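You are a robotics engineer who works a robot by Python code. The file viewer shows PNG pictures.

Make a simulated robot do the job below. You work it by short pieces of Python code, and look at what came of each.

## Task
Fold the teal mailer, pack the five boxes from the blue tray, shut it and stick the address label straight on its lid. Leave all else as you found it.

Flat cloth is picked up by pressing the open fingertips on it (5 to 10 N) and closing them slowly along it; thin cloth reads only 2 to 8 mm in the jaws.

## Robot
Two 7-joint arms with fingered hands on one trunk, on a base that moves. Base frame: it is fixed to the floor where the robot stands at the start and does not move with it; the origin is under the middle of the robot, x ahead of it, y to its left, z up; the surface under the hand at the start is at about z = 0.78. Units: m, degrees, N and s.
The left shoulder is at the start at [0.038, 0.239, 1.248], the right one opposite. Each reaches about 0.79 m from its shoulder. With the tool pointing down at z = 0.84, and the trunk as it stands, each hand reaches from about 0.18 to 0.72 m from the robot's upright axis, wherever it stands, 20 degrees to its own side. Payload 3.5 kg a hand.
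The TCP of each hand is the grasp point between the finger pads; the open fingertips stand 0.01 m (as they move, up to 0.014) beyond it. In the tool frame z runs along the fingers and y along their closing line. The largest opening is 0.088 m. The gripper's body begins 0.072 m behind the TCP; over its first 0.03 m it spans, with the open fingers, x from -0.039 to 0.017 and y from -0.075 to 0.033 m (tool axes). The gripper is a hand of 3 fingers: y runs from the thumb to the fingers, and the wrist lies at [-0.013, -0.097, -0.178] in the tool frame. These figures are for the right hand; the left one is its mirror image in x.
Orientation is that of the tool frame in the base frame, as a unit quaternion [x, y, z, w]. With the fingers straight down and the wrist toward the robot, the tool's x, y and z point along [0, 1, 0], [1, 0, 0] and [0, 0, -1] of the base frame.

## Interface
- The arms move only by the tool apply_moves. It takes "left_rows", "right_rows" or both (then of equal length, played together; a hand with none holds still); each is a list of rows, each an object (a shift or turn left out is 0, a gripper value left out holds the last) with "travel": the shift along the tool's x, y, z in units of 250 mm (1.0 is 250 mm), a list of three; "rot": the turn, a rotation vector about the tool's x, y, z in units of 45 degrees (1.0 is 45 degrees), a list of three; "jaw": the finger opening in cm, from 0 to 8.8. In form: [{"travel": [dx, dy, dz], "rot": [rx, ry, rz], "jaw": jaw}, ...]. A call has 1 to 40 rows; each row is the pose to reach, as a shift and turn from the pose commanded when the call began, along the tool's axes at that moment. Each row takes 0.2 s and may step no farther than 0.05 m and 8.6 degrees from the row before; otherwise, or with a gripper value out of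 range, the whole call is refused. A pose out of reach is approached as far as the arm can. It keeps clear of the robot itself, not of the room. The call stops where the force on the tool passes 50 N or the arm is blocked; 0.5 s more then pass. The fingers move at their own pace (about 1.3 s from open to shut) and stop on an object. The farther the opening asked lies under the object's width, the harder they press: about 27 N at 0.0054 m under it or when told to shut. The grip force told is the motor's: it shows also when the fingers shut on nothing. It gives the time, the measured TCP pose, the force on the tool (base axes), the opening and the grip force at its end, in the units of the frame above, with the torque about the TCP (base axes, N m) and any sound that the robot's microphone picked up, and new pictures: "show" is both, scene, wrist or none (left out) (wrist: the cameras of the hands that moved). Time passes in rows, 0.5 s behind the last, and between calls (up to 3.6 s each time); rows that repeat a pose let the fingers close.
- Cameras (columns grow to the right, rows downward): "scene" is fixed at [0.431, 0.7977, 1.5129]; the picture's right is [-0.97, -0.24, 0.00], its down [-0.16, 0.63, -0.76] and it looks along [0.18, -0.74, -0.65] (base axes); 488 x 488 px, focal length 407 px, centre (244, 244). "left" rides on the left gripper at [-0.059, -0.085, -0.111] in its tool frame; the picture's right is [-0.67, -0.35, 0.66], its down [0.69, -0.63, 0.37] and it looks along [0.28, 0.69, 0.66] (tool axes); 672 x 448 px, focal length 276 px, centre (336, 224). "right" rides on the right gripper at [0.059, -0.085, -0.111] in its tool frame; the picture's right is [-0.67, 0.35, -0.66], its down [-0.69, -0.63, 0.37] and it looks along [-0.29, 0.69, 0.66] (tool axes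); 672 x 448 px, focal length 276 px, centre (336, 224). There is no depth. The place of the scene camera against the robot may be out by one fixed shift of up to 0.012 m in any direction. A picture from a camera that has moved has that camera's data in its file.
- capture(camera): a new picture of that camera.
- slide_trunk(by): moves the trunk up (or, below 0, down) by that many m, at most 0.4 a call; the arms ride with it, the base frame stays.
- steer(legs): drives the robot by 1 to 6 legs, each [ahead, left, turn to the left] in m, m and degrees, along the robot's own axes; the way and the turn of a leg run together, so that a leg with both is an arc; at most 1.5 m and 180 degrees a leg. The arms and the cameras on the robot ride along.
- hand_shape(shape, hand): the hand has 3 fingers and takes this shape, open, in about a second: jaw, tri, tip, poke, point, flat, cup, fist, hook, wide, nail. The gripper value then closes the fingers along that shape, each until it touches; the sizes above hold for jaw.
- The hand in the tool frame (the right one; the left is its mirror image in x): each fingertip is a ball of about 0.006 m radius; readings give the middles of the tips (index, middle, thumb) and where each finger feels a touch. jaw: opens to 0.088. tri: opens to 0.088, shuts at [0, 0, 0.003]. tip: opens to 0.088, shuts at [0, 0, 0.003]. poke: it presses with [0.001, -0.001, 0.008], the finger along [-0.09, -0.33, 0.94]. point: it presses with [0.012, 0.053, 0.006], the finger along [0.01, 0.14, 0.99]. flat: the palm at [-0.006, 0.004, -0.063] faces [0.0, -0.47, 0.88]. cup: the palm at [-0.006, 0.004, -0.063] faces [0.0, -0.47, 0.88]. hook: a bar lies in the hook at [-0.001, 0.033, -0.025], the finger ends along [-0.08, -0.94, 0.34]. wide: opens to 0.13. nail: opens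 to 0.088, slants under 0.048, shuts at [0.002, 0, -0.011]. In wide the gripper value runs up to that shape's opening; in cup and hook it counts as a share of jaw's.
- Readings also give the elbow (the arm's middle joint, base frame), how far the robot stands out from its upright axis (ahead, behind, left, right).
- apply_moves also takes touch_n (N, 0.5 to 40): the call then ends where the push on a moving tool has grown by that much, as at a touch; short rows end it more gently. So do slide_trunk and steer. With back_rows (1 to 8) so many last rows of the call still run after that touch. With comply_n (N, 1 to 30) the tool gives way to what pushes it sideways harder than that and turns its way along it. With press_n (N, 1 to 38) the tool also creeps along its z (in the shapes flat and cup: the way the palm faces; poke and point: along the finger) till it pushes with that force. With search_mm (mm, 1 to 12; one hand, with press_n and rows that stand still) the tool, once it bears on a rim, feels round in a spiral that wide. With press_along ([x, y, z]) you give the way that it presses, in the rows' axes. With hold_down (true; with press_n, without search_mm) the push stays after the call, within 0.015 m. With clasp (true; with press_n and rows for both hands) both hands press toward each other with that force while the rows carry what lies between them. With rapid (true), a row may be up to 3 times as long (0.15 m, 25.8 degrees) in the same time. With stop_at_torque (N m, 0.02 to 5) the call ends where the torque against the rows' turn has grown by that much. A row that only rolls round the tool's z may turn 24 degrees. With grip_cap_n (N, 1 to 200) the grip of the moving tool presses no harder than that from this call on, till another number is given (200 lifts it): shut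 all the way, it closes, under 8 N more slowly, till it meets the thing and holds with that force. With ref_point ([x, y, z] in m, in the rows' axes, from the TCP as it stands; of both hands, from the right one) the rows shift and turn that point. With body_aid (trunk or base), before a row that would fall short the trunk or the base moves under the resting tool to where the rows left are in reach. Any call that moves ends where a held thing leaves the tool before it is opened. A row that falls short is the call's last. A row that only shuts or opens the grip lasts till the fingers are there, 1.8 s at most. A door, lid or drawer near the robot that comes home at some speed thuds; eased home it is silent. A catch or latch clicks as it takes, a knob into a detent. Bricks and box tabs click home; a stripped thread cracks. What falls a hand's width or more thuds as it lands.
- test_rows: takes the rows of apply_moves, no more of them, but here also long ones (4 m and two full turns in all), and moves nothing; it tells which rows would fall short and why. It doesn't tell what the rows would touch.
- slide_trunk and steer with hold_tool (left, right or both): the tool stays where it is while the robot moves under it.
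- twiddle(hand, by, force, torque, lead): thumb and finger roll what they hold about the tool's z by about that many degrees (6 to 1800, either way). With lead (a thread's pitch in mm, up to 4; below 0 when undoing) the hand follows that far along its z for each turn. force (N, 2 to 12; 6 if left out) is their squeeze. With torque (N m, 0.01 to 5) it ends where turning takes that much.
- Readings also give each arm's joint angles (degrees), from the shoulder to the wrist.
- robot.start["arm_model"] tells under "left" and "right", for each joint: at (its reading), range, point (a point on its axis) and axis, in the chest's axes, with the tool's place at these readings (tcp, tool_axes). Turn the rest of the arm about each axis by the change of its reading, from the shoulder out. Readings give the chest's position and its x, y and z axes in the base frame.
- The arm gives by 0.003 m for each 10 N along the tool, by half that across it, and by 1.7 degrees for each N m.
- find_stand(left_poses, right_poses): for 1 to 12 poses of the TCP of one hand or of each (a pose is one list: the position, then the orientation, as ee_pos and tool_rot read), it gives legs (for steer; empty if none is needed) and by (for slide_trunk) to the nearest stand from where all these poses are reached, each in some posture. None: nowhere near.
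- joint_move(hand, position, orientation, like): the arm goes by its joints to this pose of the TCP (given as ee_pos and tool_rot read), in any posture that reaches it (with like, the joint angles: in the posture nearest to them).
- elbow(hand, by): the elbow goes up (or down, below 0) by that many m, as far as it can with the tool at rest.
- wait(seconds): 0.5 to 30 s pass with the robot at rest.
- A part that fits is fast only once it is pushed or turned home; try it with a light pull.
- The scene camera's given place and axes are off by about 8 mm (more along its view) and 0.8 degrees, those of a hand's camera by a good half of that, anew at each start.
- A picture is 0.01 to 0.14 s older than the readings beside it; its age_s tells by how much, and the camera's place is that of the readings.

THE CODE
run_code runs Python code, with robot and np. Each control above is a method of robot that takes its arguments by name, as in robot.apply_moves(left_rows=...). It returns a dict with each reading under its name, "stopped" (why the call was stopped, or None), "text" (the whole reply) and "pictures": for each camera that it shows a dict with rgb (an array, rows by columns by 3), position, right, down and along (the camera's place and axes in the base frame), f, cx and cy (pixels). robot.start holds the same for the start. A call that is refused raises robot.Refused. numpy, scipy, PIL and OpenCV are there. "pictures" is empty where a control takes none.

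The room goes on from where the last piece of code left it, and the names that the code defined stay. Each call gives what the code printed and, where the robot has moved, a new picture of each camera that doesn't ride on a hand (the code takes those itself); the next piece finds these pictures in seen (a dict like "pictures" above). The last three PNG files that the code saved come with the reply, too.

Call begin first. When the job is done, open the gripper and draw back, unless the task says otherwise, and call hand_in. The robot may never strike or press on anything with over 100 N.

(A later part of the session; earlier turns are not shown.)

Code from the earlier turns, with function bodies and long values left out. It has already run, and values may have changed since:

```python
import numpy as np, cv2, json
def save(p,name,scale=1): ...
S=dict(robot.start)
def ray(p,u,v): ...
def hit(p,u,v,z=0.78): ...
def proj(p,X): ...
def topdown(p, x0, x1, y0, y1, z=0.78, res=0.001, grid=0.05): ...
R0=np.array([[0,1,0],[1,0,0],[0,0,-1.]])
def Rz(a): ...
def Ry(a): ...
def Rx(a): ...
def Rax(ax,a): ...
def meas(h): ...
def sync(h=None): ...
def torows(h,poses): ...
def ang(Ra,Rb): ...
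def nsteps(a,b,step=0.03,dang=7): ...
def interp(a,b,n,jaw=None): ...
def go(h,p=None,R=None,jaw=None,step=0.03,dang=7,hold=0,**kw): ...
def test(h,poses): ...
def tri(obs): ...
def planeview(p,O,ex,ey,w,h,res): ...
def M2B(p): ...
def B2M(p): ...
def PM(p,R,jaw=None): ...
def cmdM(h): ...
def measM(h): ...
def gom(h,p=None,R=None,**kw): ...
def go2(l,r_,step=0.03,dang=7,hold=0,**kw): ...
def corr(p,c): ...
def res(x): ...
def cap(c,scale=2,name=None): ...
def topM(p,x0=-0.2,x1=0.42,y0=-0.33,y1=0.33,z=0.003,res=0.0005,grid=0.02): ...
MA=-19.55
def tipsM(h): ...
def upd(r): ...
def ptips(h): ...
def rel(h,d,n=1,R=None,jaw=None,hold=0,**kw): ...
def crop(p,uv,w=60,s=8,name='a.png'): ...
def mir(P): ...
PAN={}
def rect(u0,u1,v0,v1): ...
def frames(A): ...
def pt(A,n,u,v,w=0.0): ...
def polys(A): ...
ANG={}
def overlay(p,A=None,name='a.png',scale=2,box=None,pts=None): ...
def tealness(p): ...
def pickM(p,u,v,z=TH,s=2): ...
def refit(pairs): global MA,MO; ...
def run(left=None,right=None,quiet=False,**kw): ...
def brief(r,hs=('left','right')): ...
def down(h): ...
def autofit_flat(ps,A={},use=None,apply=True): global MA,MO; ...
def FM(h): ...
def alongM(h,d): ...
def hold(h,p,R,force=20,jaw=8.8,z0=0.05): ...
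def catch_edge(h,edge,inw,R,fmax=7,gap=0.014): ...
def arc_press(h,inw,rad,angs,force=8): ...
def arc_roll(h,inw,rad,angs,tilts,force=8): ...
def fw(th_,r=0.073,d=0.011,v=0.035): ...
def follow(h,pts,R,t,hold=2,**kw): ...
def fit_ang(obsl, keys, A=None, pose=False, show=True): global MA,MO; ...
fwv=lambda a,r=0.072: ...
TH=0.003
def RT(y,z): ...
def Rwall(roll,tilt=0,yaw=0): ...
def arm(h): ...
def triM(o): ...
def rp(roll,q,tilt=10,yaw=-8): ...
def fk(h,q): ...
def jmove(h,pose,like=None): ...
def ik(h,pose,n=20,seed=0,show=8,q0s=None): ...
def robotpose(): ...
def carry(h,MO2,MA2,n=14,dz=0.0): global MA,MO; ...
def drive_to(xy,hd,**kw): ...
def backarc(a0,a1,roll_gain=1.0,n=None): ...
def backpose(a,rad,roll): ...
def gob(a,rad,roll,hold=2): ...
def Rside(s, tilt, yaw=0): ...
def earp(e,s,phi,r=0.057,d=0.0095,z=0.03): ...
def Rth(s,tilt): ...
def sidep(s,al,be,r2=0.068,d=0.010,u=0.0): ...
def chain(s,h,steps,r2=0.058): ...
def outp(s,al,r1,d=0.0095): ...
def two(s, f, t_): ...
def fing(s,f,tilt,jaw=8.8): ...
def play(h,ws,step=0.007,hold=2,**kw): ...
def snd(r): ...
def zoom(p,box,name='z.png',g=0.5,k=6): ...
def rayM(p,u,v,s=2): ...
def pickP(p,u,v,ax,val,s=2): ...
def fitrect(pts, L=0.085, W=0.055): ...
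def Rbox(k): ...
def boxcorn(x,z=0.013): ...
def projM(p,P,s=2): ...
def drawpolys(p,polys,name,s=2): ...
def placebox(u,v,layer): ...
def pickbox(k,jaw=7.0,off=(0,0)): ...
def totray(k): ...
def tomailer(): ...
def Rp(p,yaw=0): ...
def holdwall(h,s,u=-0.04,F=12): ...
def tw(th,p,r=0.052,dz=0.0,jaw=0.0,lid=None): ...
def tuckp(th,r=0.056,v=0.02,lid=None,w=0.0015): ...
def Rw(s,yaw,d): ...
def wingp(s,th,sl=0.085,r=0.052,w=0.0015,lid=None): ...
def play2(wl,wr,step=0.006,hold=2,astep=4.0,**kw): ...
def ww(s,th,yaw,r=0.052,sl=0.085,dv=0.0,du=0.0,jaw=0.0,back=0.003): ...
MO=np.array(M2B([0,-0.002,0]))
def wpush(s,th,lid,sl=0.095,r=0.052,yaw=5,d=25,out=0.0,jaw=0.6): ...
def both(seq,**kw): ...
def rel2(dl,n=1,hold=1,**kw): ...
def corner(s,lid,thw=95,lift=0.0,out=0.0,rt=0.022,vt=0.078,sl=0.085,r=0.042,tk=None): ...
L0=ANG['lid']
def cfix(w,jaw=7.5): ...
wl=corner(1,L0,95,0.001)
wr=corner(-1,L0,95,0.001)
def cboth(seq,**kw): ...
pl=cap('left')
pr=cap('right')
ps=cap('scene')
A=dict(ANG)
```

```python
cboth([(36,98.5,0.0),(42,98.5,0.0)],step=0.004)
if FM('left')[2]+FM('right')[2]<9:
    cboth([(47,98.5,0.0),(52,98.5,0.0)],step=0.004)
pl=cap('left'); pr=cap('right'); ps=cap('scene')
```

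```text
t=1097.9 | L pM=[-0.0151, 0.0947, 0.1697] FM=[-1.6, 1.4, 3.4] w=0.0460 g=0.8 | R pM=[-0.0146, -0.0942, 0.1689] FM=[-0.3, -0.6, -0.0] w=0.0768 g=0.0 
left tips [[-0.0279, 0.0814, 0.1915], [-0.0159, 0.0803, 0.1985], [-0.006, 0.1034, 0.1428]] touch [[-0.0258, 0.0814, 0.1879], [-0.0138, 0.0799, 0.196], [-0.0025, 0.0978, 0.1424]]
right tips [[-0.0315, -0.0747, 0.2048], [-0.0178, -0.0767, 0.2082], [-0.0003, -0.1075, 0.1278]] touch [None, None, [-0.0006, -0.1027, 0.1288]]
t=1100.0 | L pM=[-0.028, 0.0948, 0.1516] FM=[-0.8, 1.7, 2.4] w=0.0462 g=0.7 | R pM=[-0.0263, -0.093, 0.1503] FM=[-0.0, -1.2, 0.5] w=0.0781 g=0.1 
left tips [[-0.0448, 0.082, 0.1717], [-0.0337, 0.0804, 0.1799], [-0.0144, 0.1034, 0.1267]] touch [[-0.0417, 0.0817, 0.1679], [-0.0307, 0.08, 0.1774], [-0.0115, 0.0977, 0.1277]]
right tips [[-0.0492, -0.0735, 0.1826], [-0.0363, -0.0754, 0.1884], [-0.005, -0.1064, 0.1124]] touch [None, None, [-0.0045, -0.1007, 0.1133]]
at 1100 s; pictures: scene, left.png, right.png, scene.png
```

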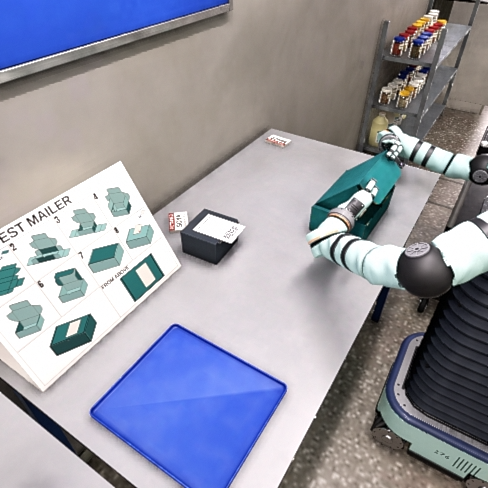

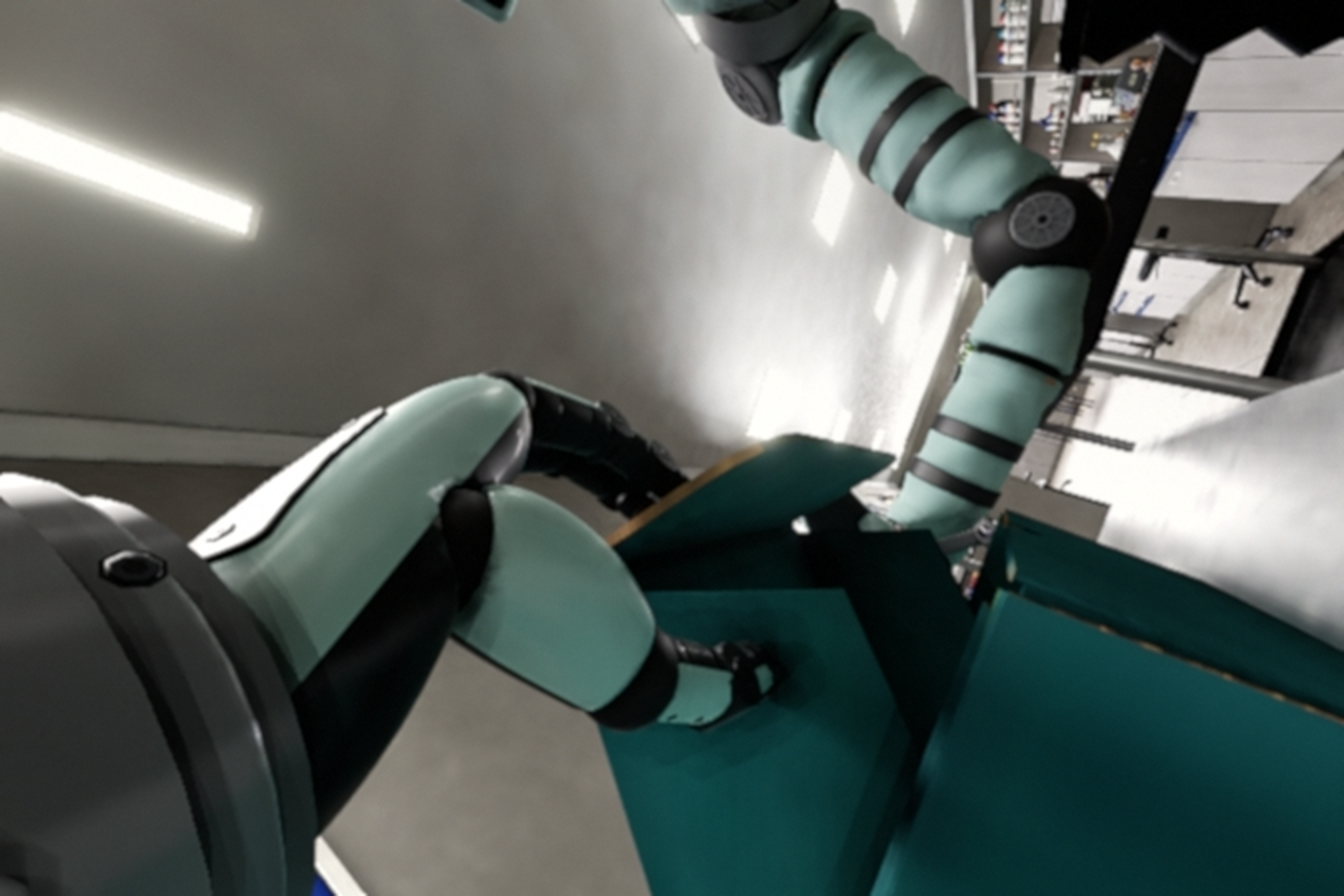

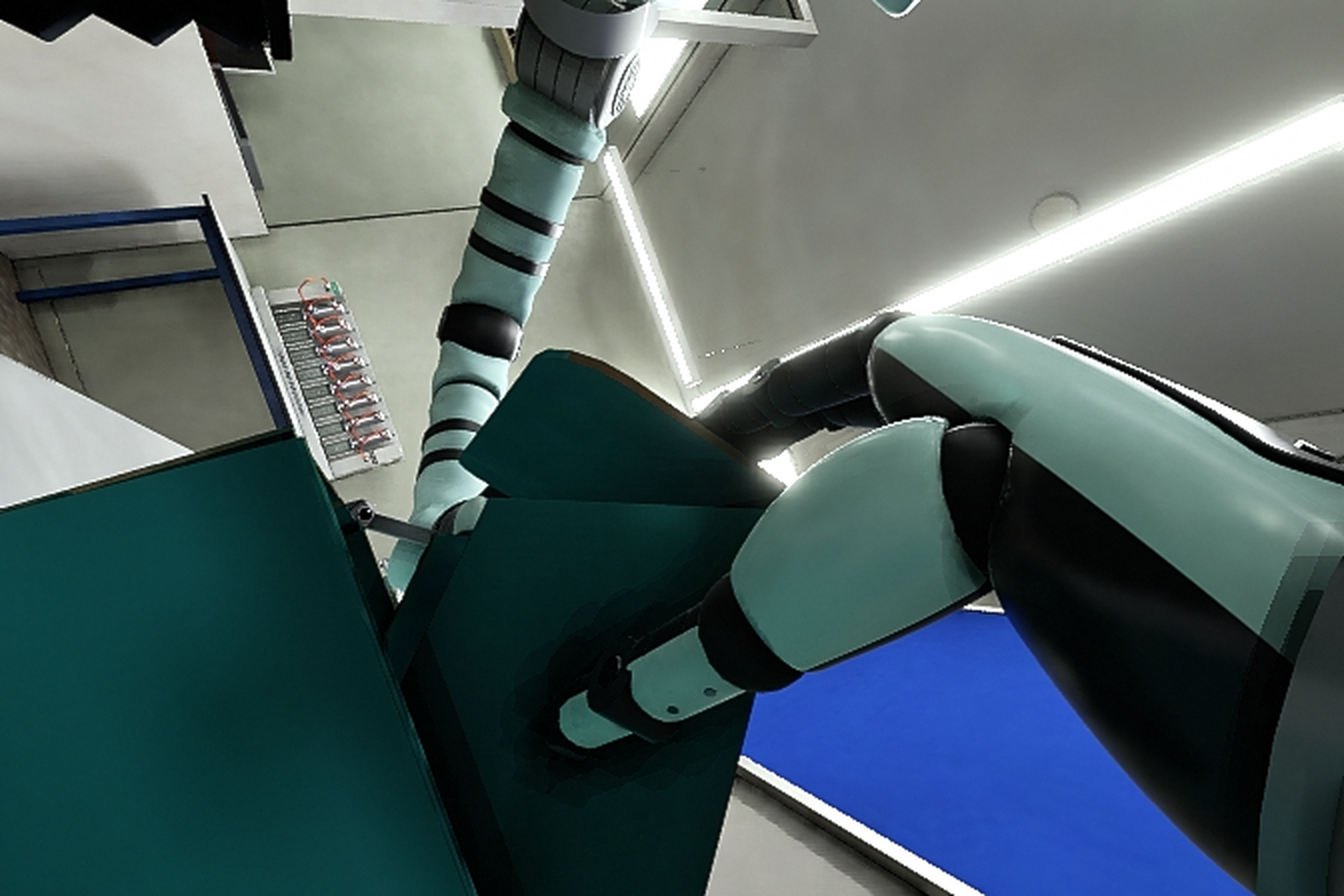

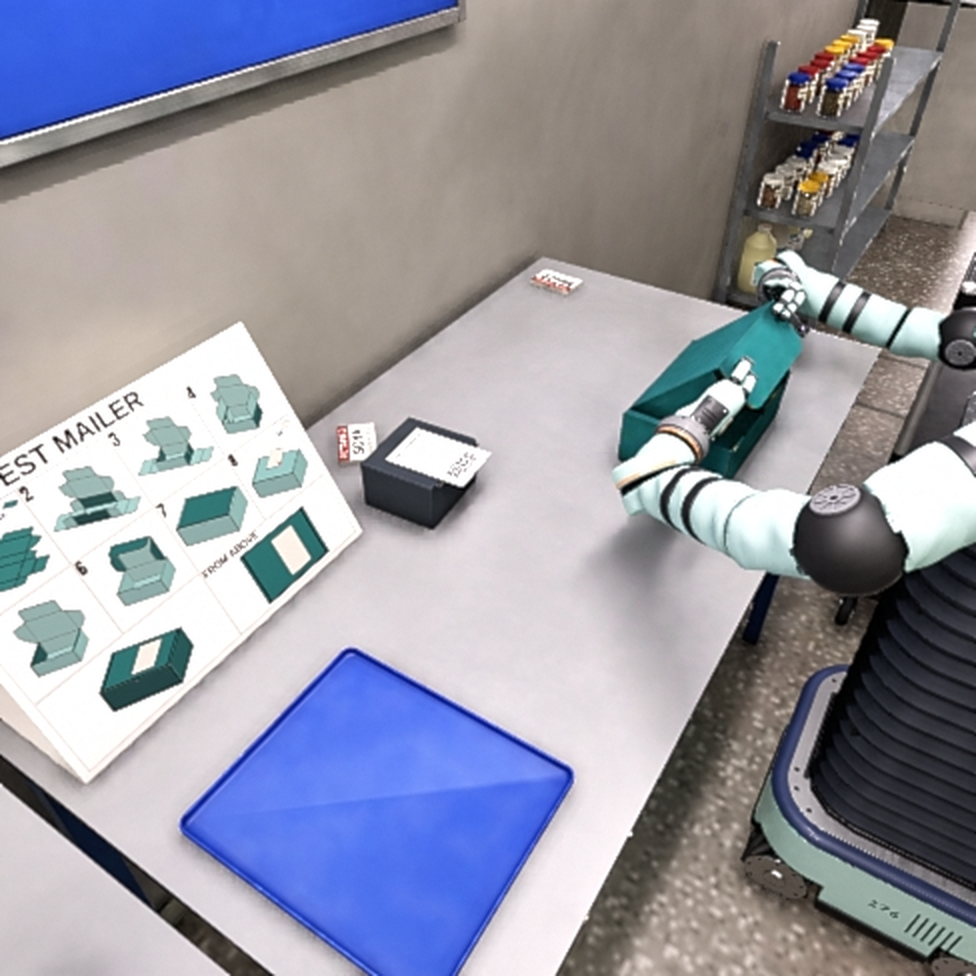

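```python
p,R=cmdM('right')[:2]
gom('right',p+np.array([-0.003,-0.05,0.012]),R,jaw=7.9,step=0.008,quiet=True)
gom('right',p+np.array([0.0,-0.11,0.08]),R,jaw=7.9,step=0.02,quiet=True)
t_=test('right',[PM([0.0,-0.22,0.26],Rz(70)@R0@Rx(-20),None),PM([0.0,-0.03,0.22],Rz(70)@R0,None),PM([0.0,-0.03,0.12],Rz(70)@R0,None)])
gom('right',[0.0,-0.22,0.26],Rz(70)@R0@Rx(-20),jaw=0.8,step=0.02,hold=3); print(S['right_joint angles']); ptips('left')
pl=cap('left'); pr=cap('right'); ps=cap('scene')
```

```text
!! off target right [ 0.0118  0.0467 -0.0536] 0.1
every row is in reach
right fingertips at the last pose, as now bent (base frame): [[0.345, -0.224, 0.895], [0.355, -0.234, 0.896], [0.294, -0.301, 0.897]]
t=1105.1 | R pM=[-0.0002, -0.2206, 0.258] FM=[0.1, 0.0, -0.4] w=0.0068 g=0.2 
[38.3, 37.5, 7.9, 102.7, 124.3, -113.2, 0.8]
left tips [[-0.0446, 0.0815, 0.1717], [-0.0335, 0.0799, 0.1798], [-0.0143, 0.1029, 0.1266]] touch [[-0.0417, 0.0807, 0.1676], [-0.0305, 0.079, 0.1756], [-0.0102, 0.0973, 0.1267]]
at 1105 s; pictures: scene, left.png, right.png, scene.png
```

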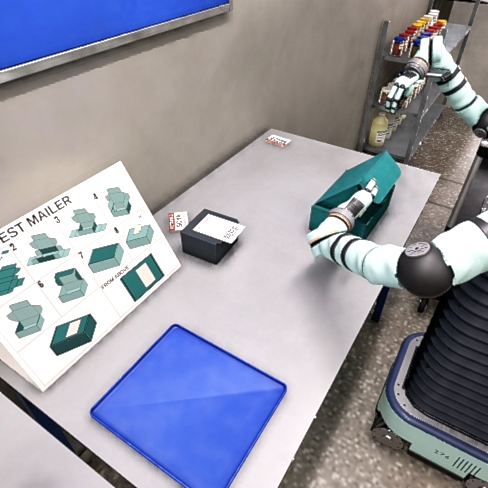

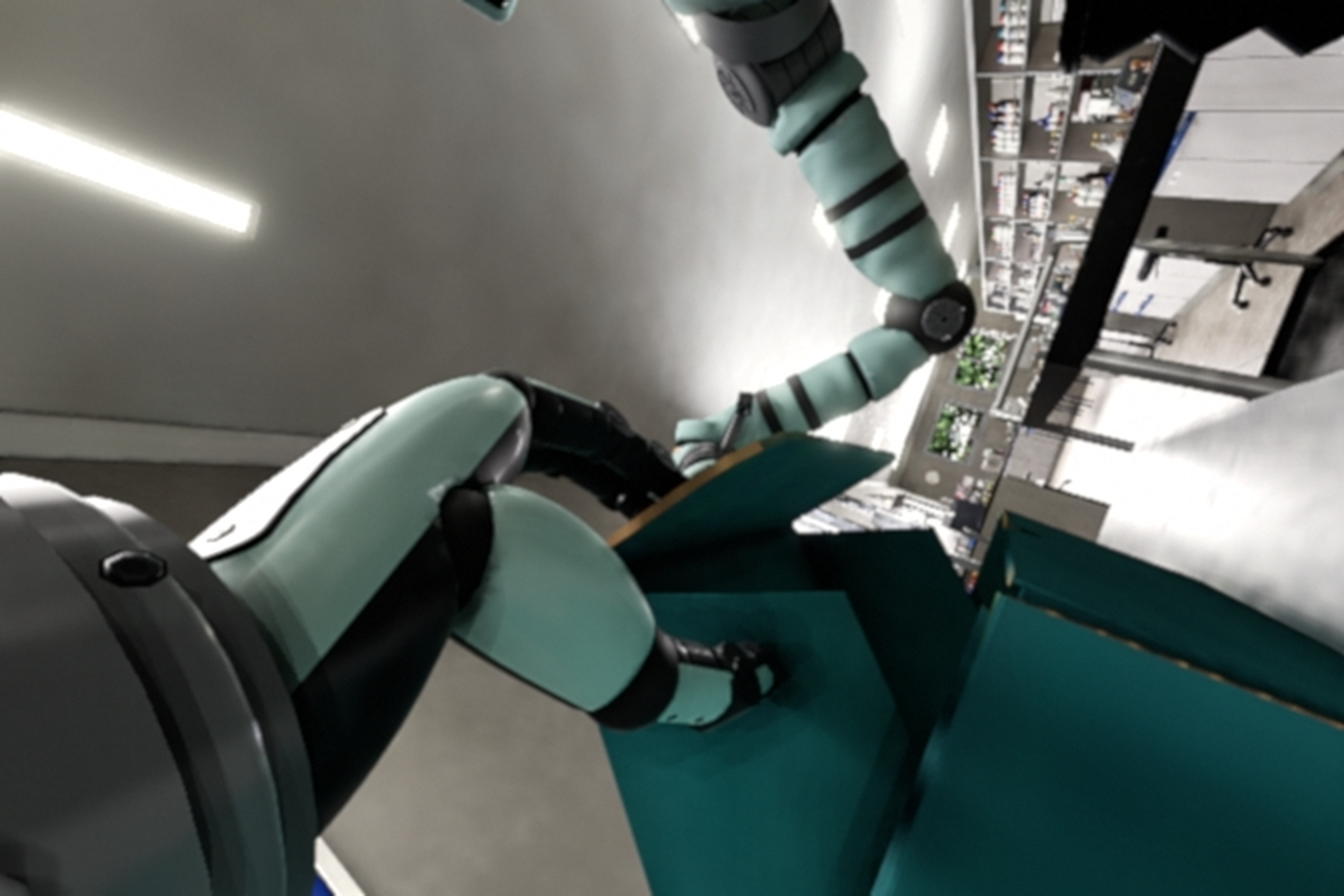

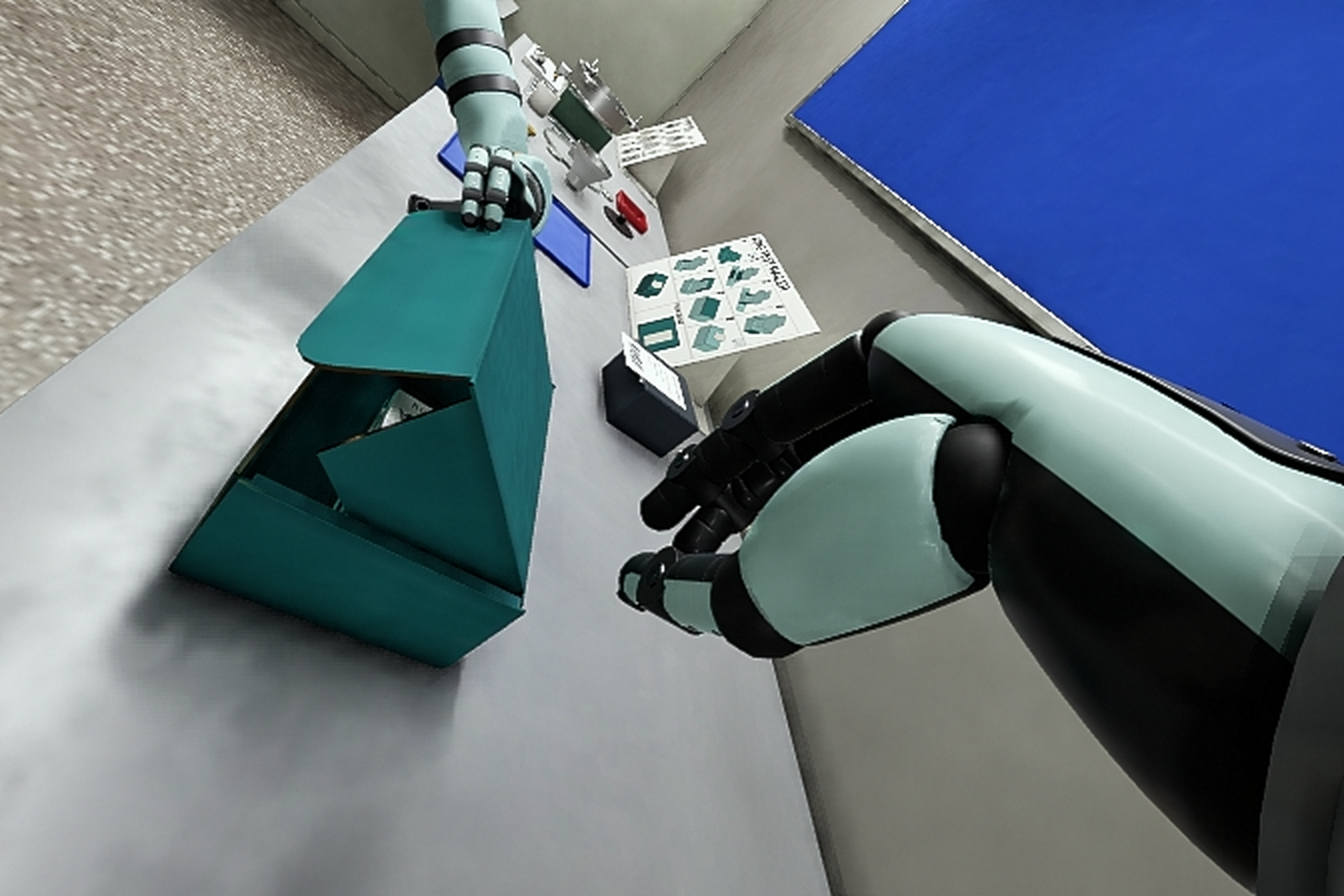

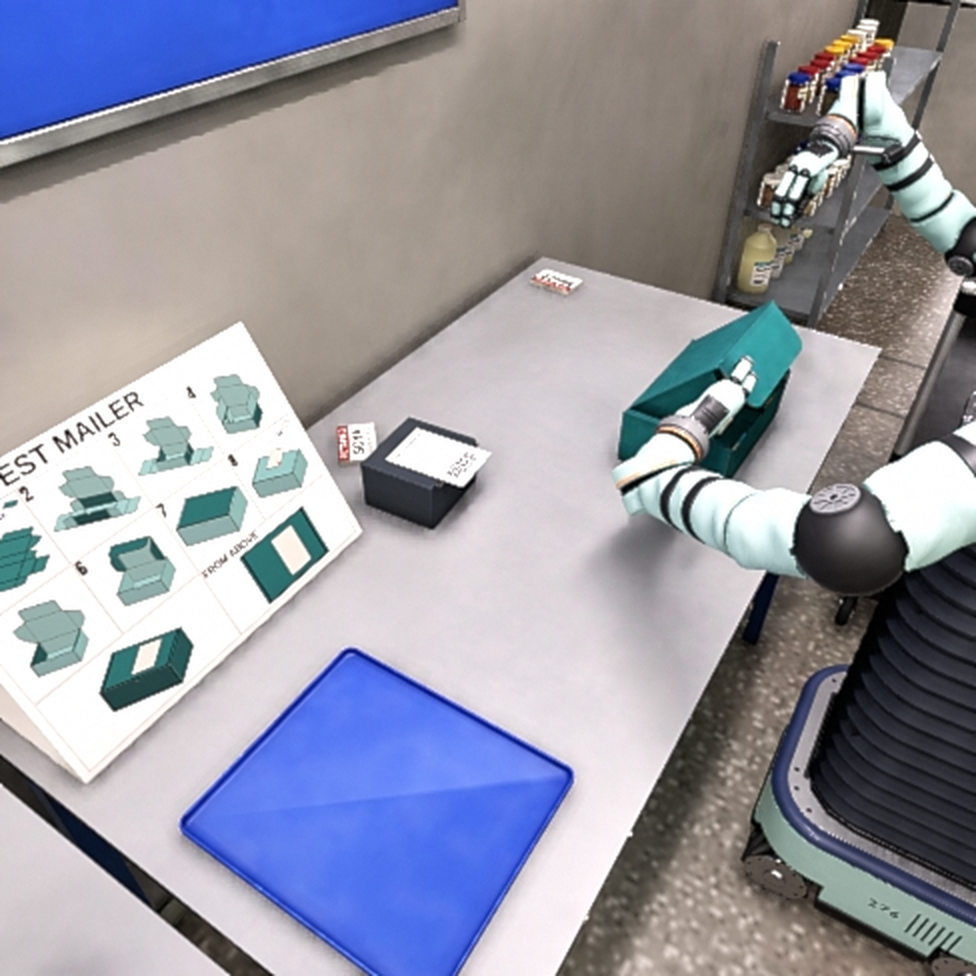

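```python
print(MO, MA, ANG)
print(measM('left'), measM('right'))
```

```text
[ 0.3285753  -0.23569544  0.7805    ] -16.699486604575686 {'F': np.float64(86.79403578656117), 'B': np.float64(84.27513262088647), 'lid': np.float64(0.20299623655432933), 'BeR': np.float64(90.72942501231012), 'FeR': np.float64(88.75965325664623), 'BeL': 90, 'FeL': 90, 'SL': 90, 'TL': 90, 'IL': 90, 'SR': 90, 'TR': 90, 'IR': 90, 'tuck': 67, 'WL': np.float64(76.47766246901809), 'WR': np.float64(74.1992552672538)}
(array([-0.02783859,  0.09427188,  0.1515    ]), array([[ 0.87770726, -0.44605798,  0.17510638],
       [ 0.00380039, -0.35892514, -0.93335861],
       [ 0.47918214,  0.8198811 , -0.31333601]])) (array([-2.03974413e-04, -2.20565507e-01,  2.58000000e-01]), array([[-0.93800592,  0.324351  ,  0.1222347 ],
       [ 0.34660141,  0.88127598,  0.32127886],
       [-0.00351539,  0.34372819, -0.9390626 ]]))
at 1105 s; pictures: none, as the robot has not moved
```

```python
ps=cap('scene',name='s.png'); pr=cap('right',name='r.png'); pl=cap('left',name='l.png')
print(PAN)
```

```text
{'base': (None, None, None, [(-0.076, -0.1175), (0.076, -0.1175), (0.076, 0.1175), (-0.076, 0.1175)]), 'F': ('base', (-0.076, 0), (-1, 0), [(-0.16, -0.115), (-0.076, -0.115), (-0.076, 0.115), (-0.16, 0.115)]), 'B': ('base', (0.076, 0), (1, 0), [(0.076, -0.115), (0.16, -0.115), (0.16, 0.115), (0.076, 0.115)]), 'lid': ('B', (0.16, 0), (1, 0), [(0.16, -0.107), (0.308, -0.107), (0.308, 0.107), (0.16, 0.107)]), 'tuck': ('lid', (0.308, 0), (1, 0), [(0.308, -0.102), (0.368, -0.102), (0.381, -0.097), (0.386, -0.084), (0.386, 0.084), (0.381, 0.097), (0.368, 0.102), (0.308, 0.102)]), 'FeL': ('F', (0, 0.115), (0, 1), [(-0.0795, 0.115), (-0.0795, 0.182), (-0.083, 0.186), (-0.141, 0.186), (-0.153, 0.161), (-0.155, 0.115)]), 'BeL':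 ('B', (0, 0.115), (0, 1), [(0.0795, 0.115), (0.0795, 0.182), (0.083, 0.186), (0.141, 0.186), (0.154, 0.161), (0.157, 0.115)]), 'WL': ('lid', (0, 0.107), (0, 1), [(0.162, 0.107), (0.165, 0.122), (0.174, 0.14), (0.196, 0.162), (0.224, 0.181), (0.276, 0.181), (0.301, 0.107)]), 'SL': ('base', (0, 0.1175), (0, 1), [(-0.0775, 0.1175), (0.0775, 0.1175), (0.0775, 0.2005), (-0.0775, 0.2005)]), 'TL': ('SL', (0, 0.2005), (0, 1), [(-0.0735, 0.2005), (0.0735, 0.2005), (0.0735, 0.208), (-0.0735, 0.208)]), 'IL': ('TL', (0, 0.208), (0, 1), [(-0.073, 0.208), (0.073, 0.208), (0.0705, 0.288), (-0.0705, 0.288)]), 'FeR': ('F', (0, -0.115), (0, -1), [(-0.0795, -0.115), (-0.0795, -0.182), (-0.083, -0.186), (-0.141, -0.186), (-0.153, -0.161), (-0.155, -0.115)]), 'BeR': ('B', (0, -0.115), (0, -1), [(0.0795, -0.115), (0.0795, -0.182), (0.083, -0.186), (0.141, -0.186), (0.154, -0.161), (0.157, -0.115)]), 'WR': ('lid', (0, -0.107), (0, -1), [(0.162, -0.107), (0.165, -0.122), (0.174, -0.14), (0.196, -0.162), (0.224, -0.181), (0.276, -0.181), (0.301, -0.107)]), 'SR': ('base', (0, -0.1175), (0, -1), [(-0.0775, -0.1175), (0.0775, -0.1175), (0.0775, -0.2005), (-0.0775, -0.2005)]), 'TR': ('SR', (0, -0.2005), (0, -1), [(-0.0735, -0.2005), (0.0735, -0.2005), (0.0735, -0.208), (-0.0735, -0.208)]), 'IR': ('TR', (0, -0.208), (0, -1), [(-0.073, -0.208), (0.073, -0.208), (0.0705, -0.288), (-0.0705, -0.288)])}
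at 1105 s; pictures: s.png, r.png, l.png
```

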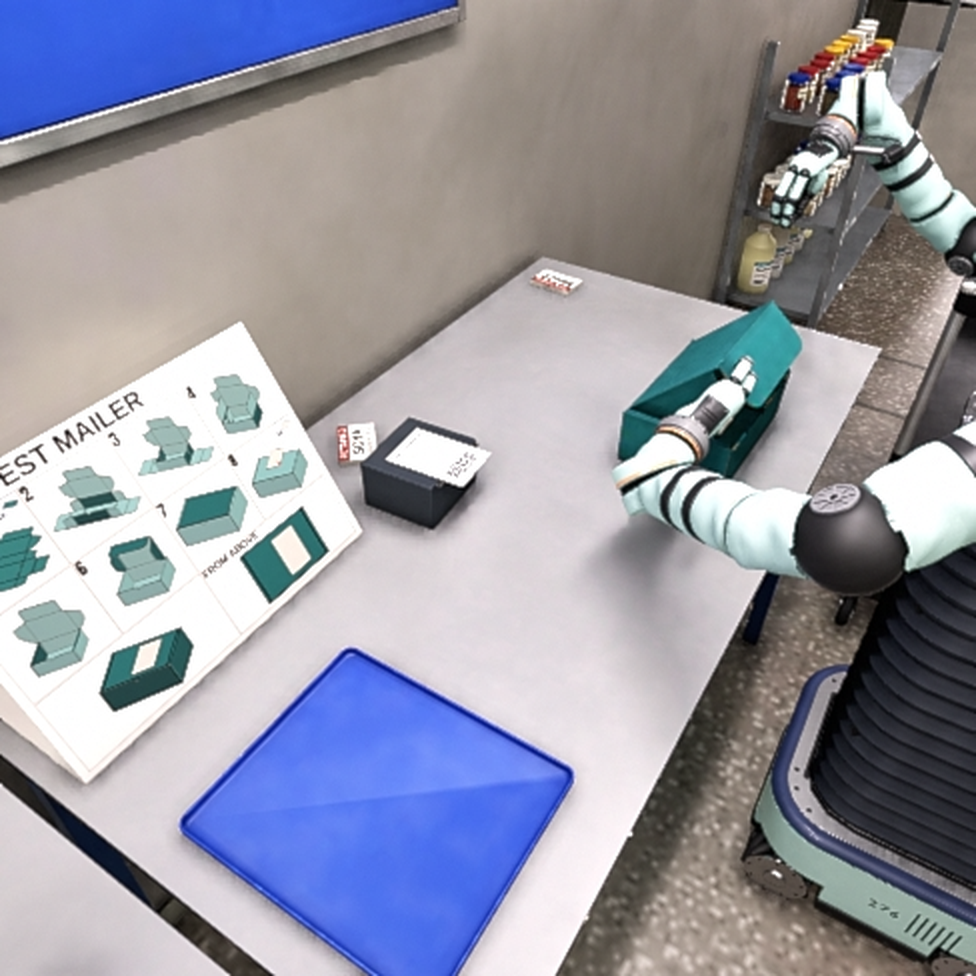

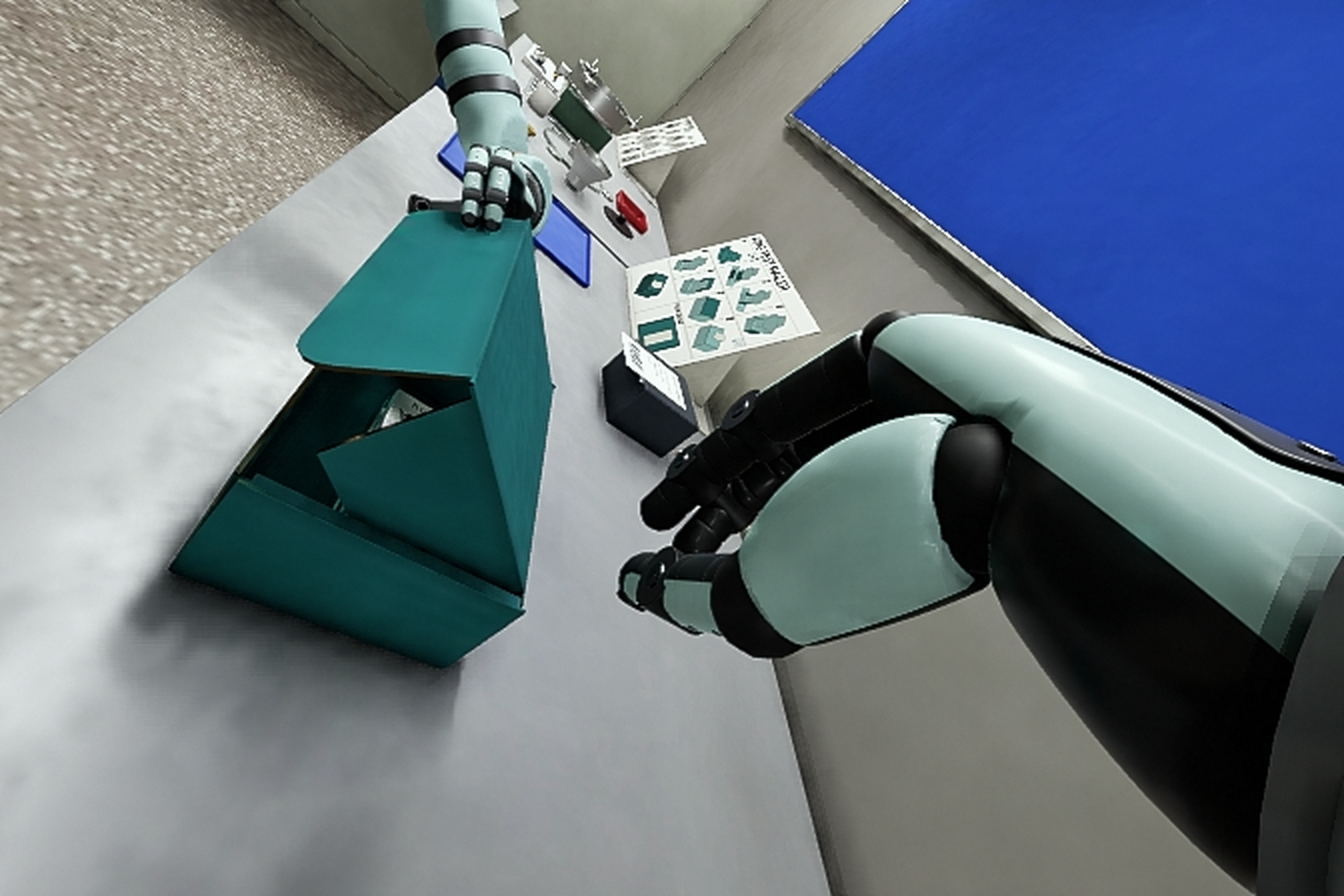

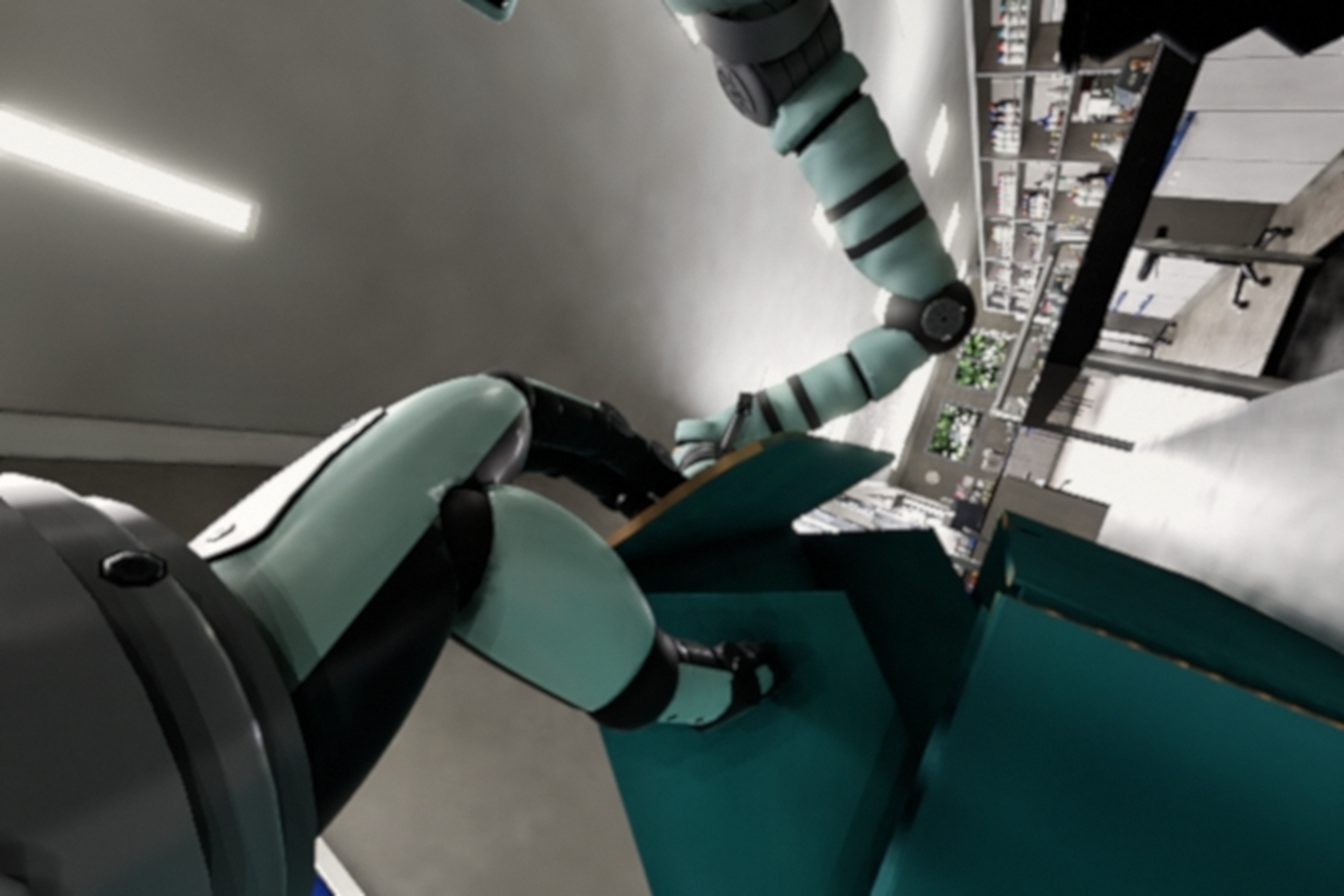

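```python
ANG['lid']=53; ANG['tuck']=82; ANG['WR']=90; ANG['WL']=90
print('TH',TH)
obs=[(pr,'SR',-0.0775,-0.1175,0,169,572),(pr,'SR',0.0775,-0.1175,0,443,668),(pr,'SR',-0.0775,-0.2005,0,240,480),(pr,'SR',0.0775,-0.2005,0,524,611),
(pr,'lid',0.308,-0.107,0,476,381),(pr,'lid',0.308,0.107,0,529,219),(pr,'WR',0.276,-0.181,0,318,456),(pr,'tuck',0.386,-0.088,0,299,346),(pr,'lid',0.16,0.107,0,553,386),(pr,'lid',0.16,-0.107,0,524,596),
(ps,'SL',0.0775,0.1175,0,620,458),(ps,'lid',0.308,-0.107,0,772,302),
(pl,'WL',0.276,0.181,0,843,592),(pl,'SL',-0.0775,0.2005,0,998,594)]
fit_ang(obs,['lid','tuck','WR','WL','B'],pose=True)
print(MO,MA)
overlay(pr,name='a.png'); overlay(pl,name='b.png'); overlay(ps,name='c.png',scale=4,box=(280,120,440,270))
```

```text
TH 0.003
{'lid': np.float64(45.9), 'tuck': np.float64(82.6), 'WR': np.float64(86.8), 'WL': np.float64(104.5), 'B': np.float64(90.4)} [11.4  0.1 -4.5] res [0.4, -1.9, 0.8, -0.5, 0.7, -0.4, 0.9, -0.5, -1.1, 2.5, 0.1, 1.1, 0.2, 0.1, -2.8, 0.9, 0.2, 2.8, 1.0, -1.6, -0.4, -0.3, 2.2, -0.4, -2.6, -0.5, -1.8, -1.2]
[ 0.33954454 -0.23891644  0.7805    ] -21.190040587478503
at 1105 s; pictures: a.png, b.png, c.png
```

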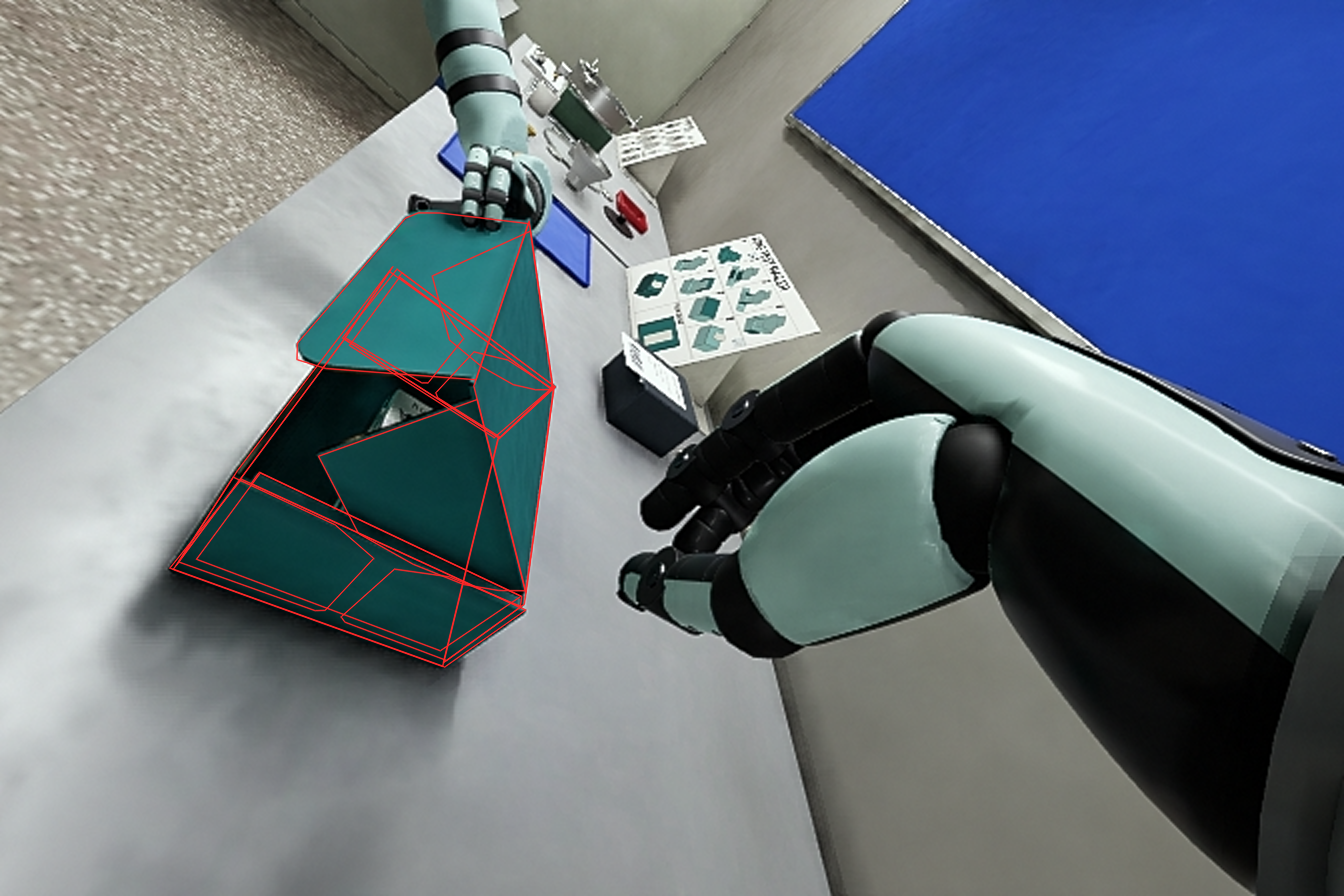

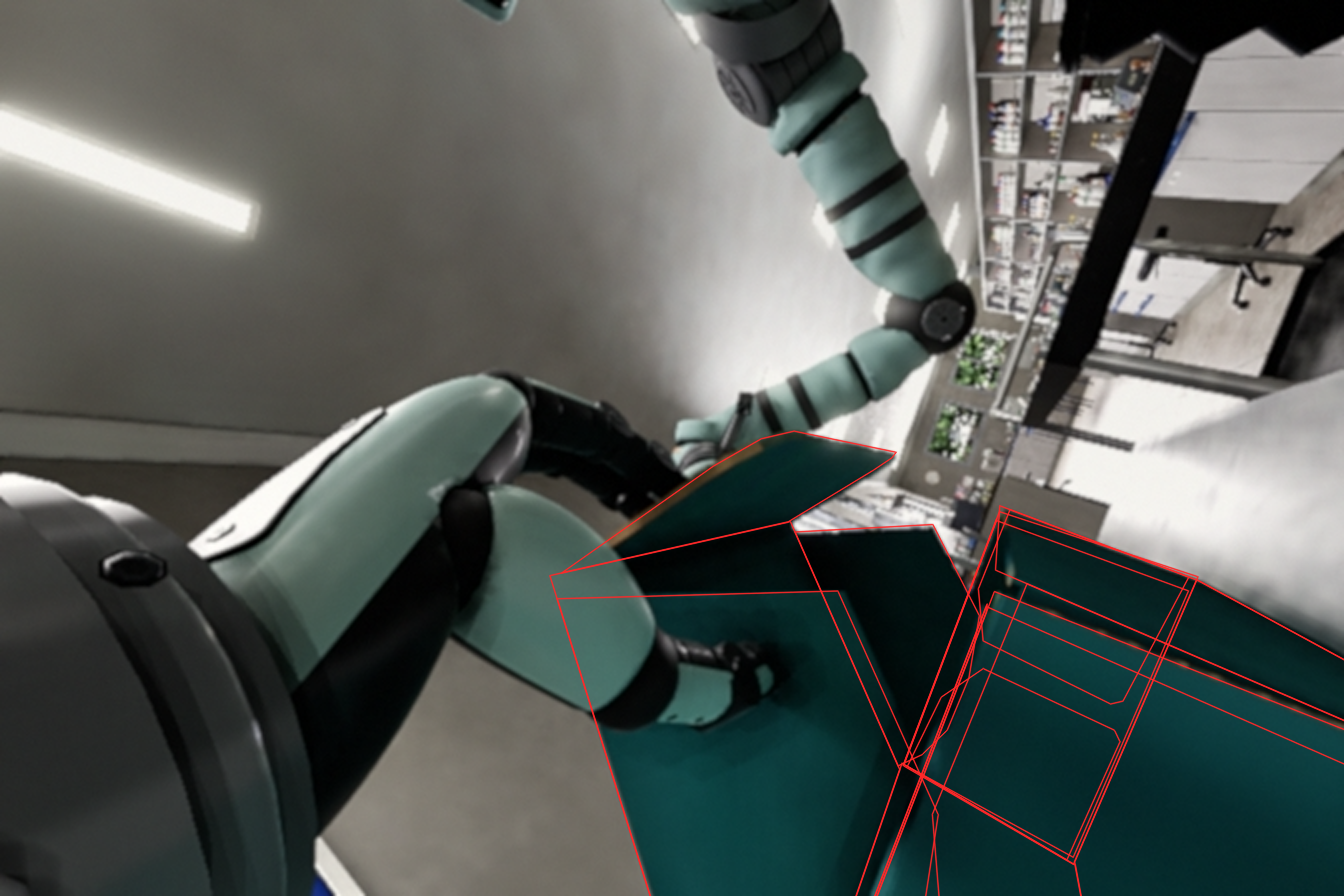

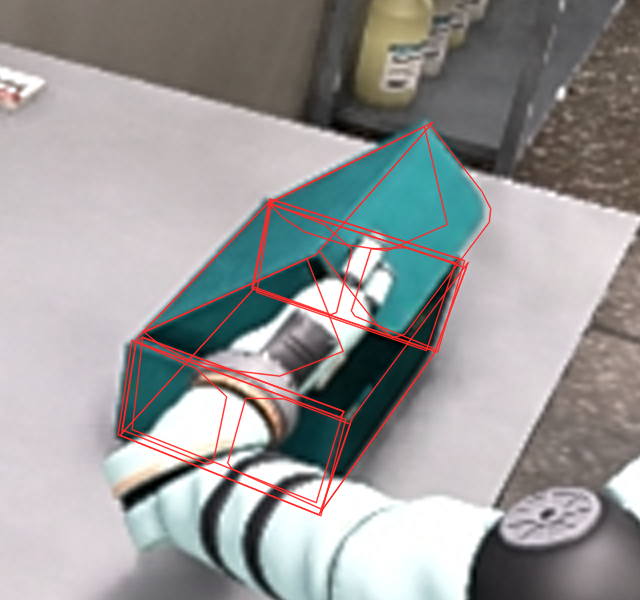

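```python
ptips('left'); print(FM('left'))
ANG['B']=90; ANG['lid']=46.3
def lidp(phi,s,v,w=-0.006):
    A=dict(ANG); A['lid']=180-A['B']-phi
    return np.array(pt(A,'lid',0.16+s,v,w))
def backgrip(phi,s=0.08,v=0.01,tilt=35,gap=0.002):
    T=lidp(phi,s,v); uF=0.076+0.006+gap
    du=uF-T[0]; dz=np.sqrt(0.0995**2-du**2); a=np.degrees(np.arctan2(dz,du))
    R=Ry(a)@Rx(tilt)@R0
    p=T-R@np.array([0,-0.05,0.001])
    return p,R,a
for tilt in (20,35,45):
    p,R,a=backgrip(43.7,tilt=tilt); print(tilt,np.round(p,4),round(a,1),np.round(R[:,1],2),np.round(R[:,2],2),'fing',np.round(p+R@[0.005,0.049,0.002],4),np.round(p+R@[-0.009,0.05,0.003],4))
    p2,R2,a2=backgrip(24,tilt=tilt)
    test('right',[PM(p-R[:,2]*0.06,R,8.8),PM(p,R,8.8),PM(p2,R2,8.8)])
```

```text
left tips [[-0.0622, 0.0768, 0.1717], [-0.0511, 0.076, 0.1798], [-0.0337, 0.1005, 0.1266]] touch [[-0.0593, 0.0762, 0.1676], [-0.048, 0.0754, 0.1756], [-0.0292, 0.0953, 0.1267]]
[-1.08625868  0.53342486  1.99      ]
20 [0.054  0.0097 0.108 ] 51.7 [ 0.62  0.   -0.78] [-0.74  0.34 -0.58] fing [0.0843 0.015  0.0694] [0.0804 0.0022 0.0651]
right hand would fall short: row 1, 2 (row 1: the arm is stretched; short by 0.019 m and 8.0 degrees; another posture of the arm reaches the last pose; with body_aid the robot looks for a place from which the rows are in reach)
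right fingertips at the last pose, as now bent (base frame): [[0.394, -0.242, 0.867], [0.387, -0.254, 0.863], [0.377, -0.241, 0.88]]
35 [0.054  0.0094 0.1079] 51.7 [ 0.62  0.   -0.78] [-0.64  0.57 -0.51] fing [0.0853 0.0147 0.0702] [0.079  0.0038 0.0639]
every row is in reach
right fingertips at the last pose, as now bent (base frame): [[0.395, -0.243, 0.868], [0.387, -0.251, 0.862], [0.377, -0.241, 0.88]]
45 [0.0539 0.0093 0.1078] 51.7 [ 0.62  0.   -0.78] [-0.55  0.71 -0.44] fing [0.0859 0.0142 0.0707] [0.0782 0.0051 0.0633]
every row is in reach
right fingertips at the last pose, as now bent (base frame): [[0.396, -0.243, 0.869], [0.387, -0.25, 0.861], [0.377, -0.241, 0.88]]
at 1105 s; pictures: scene
```

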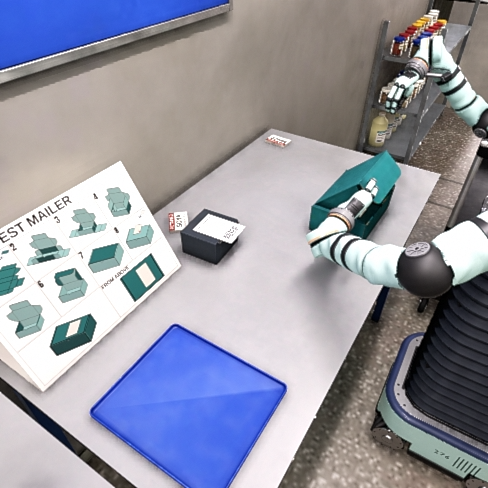

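```python
def backgrip(phi,s=0.078,v=0.01,tilt=38,gap=0.003):
    T=lidp(phi,s,v); uF=0.076+0.006+gap
    from scipy.optimize import brentq
    def f(a):
        R=Ry(a)@Rx(tilt)@R0; p=T-R@np.array([0,-0.05,0.001]); return (p+R@[-0.009,0.05,0.003])[0]-uF
    a=brentq(f,0,80); R=Ry(a)@Rx(tilt)@R0
    return T-R@np.array([0,-0.05,0.001]),R,a
p,R,a=backgrip(43.7); print(np.round(p,4),a)
nrm=np.array([np.sin(np.radians(45)),0,np.cos(np.radians(45))])
gom('right',(0.09,-0.12,0.24),R,jaw=8.8,quiet=True)
gom('right',p+nrm*0.06,R,jaw=8.8,quiet=True)
r=gom('right',p+nrm*0.025,R,jaw=8.8,step=0.012,hold=1); ptips('right'); print(FM('left'),FM('right'))
pr=cap('right',scale=0); overlay(pr,name='a.png'); ps=cap('scene',scale=0); overlay(ps,name='c.png',scale=4,box=(280,100,440,270))
```

```text
[0.0576 0.0094 0.1084] 48.273358184067526
t=1112.1 | R pM=[0.0745, 0.0104, 0.1267] FM=[-0.3, 0.1, 0.0] w=0.0882 g=0.0 
right tips [[0.1088, 0.0157, 0.0909], [0.101, 0.0048, 0.0835], [0.0406, 0.0117, 0.1639]] touch None
[-1.13777199  1.27494113  1.6       ] [-0.25876983  0.11418483  0.        ]
at 1112 s; pictures: scene, a.png, c.png
```

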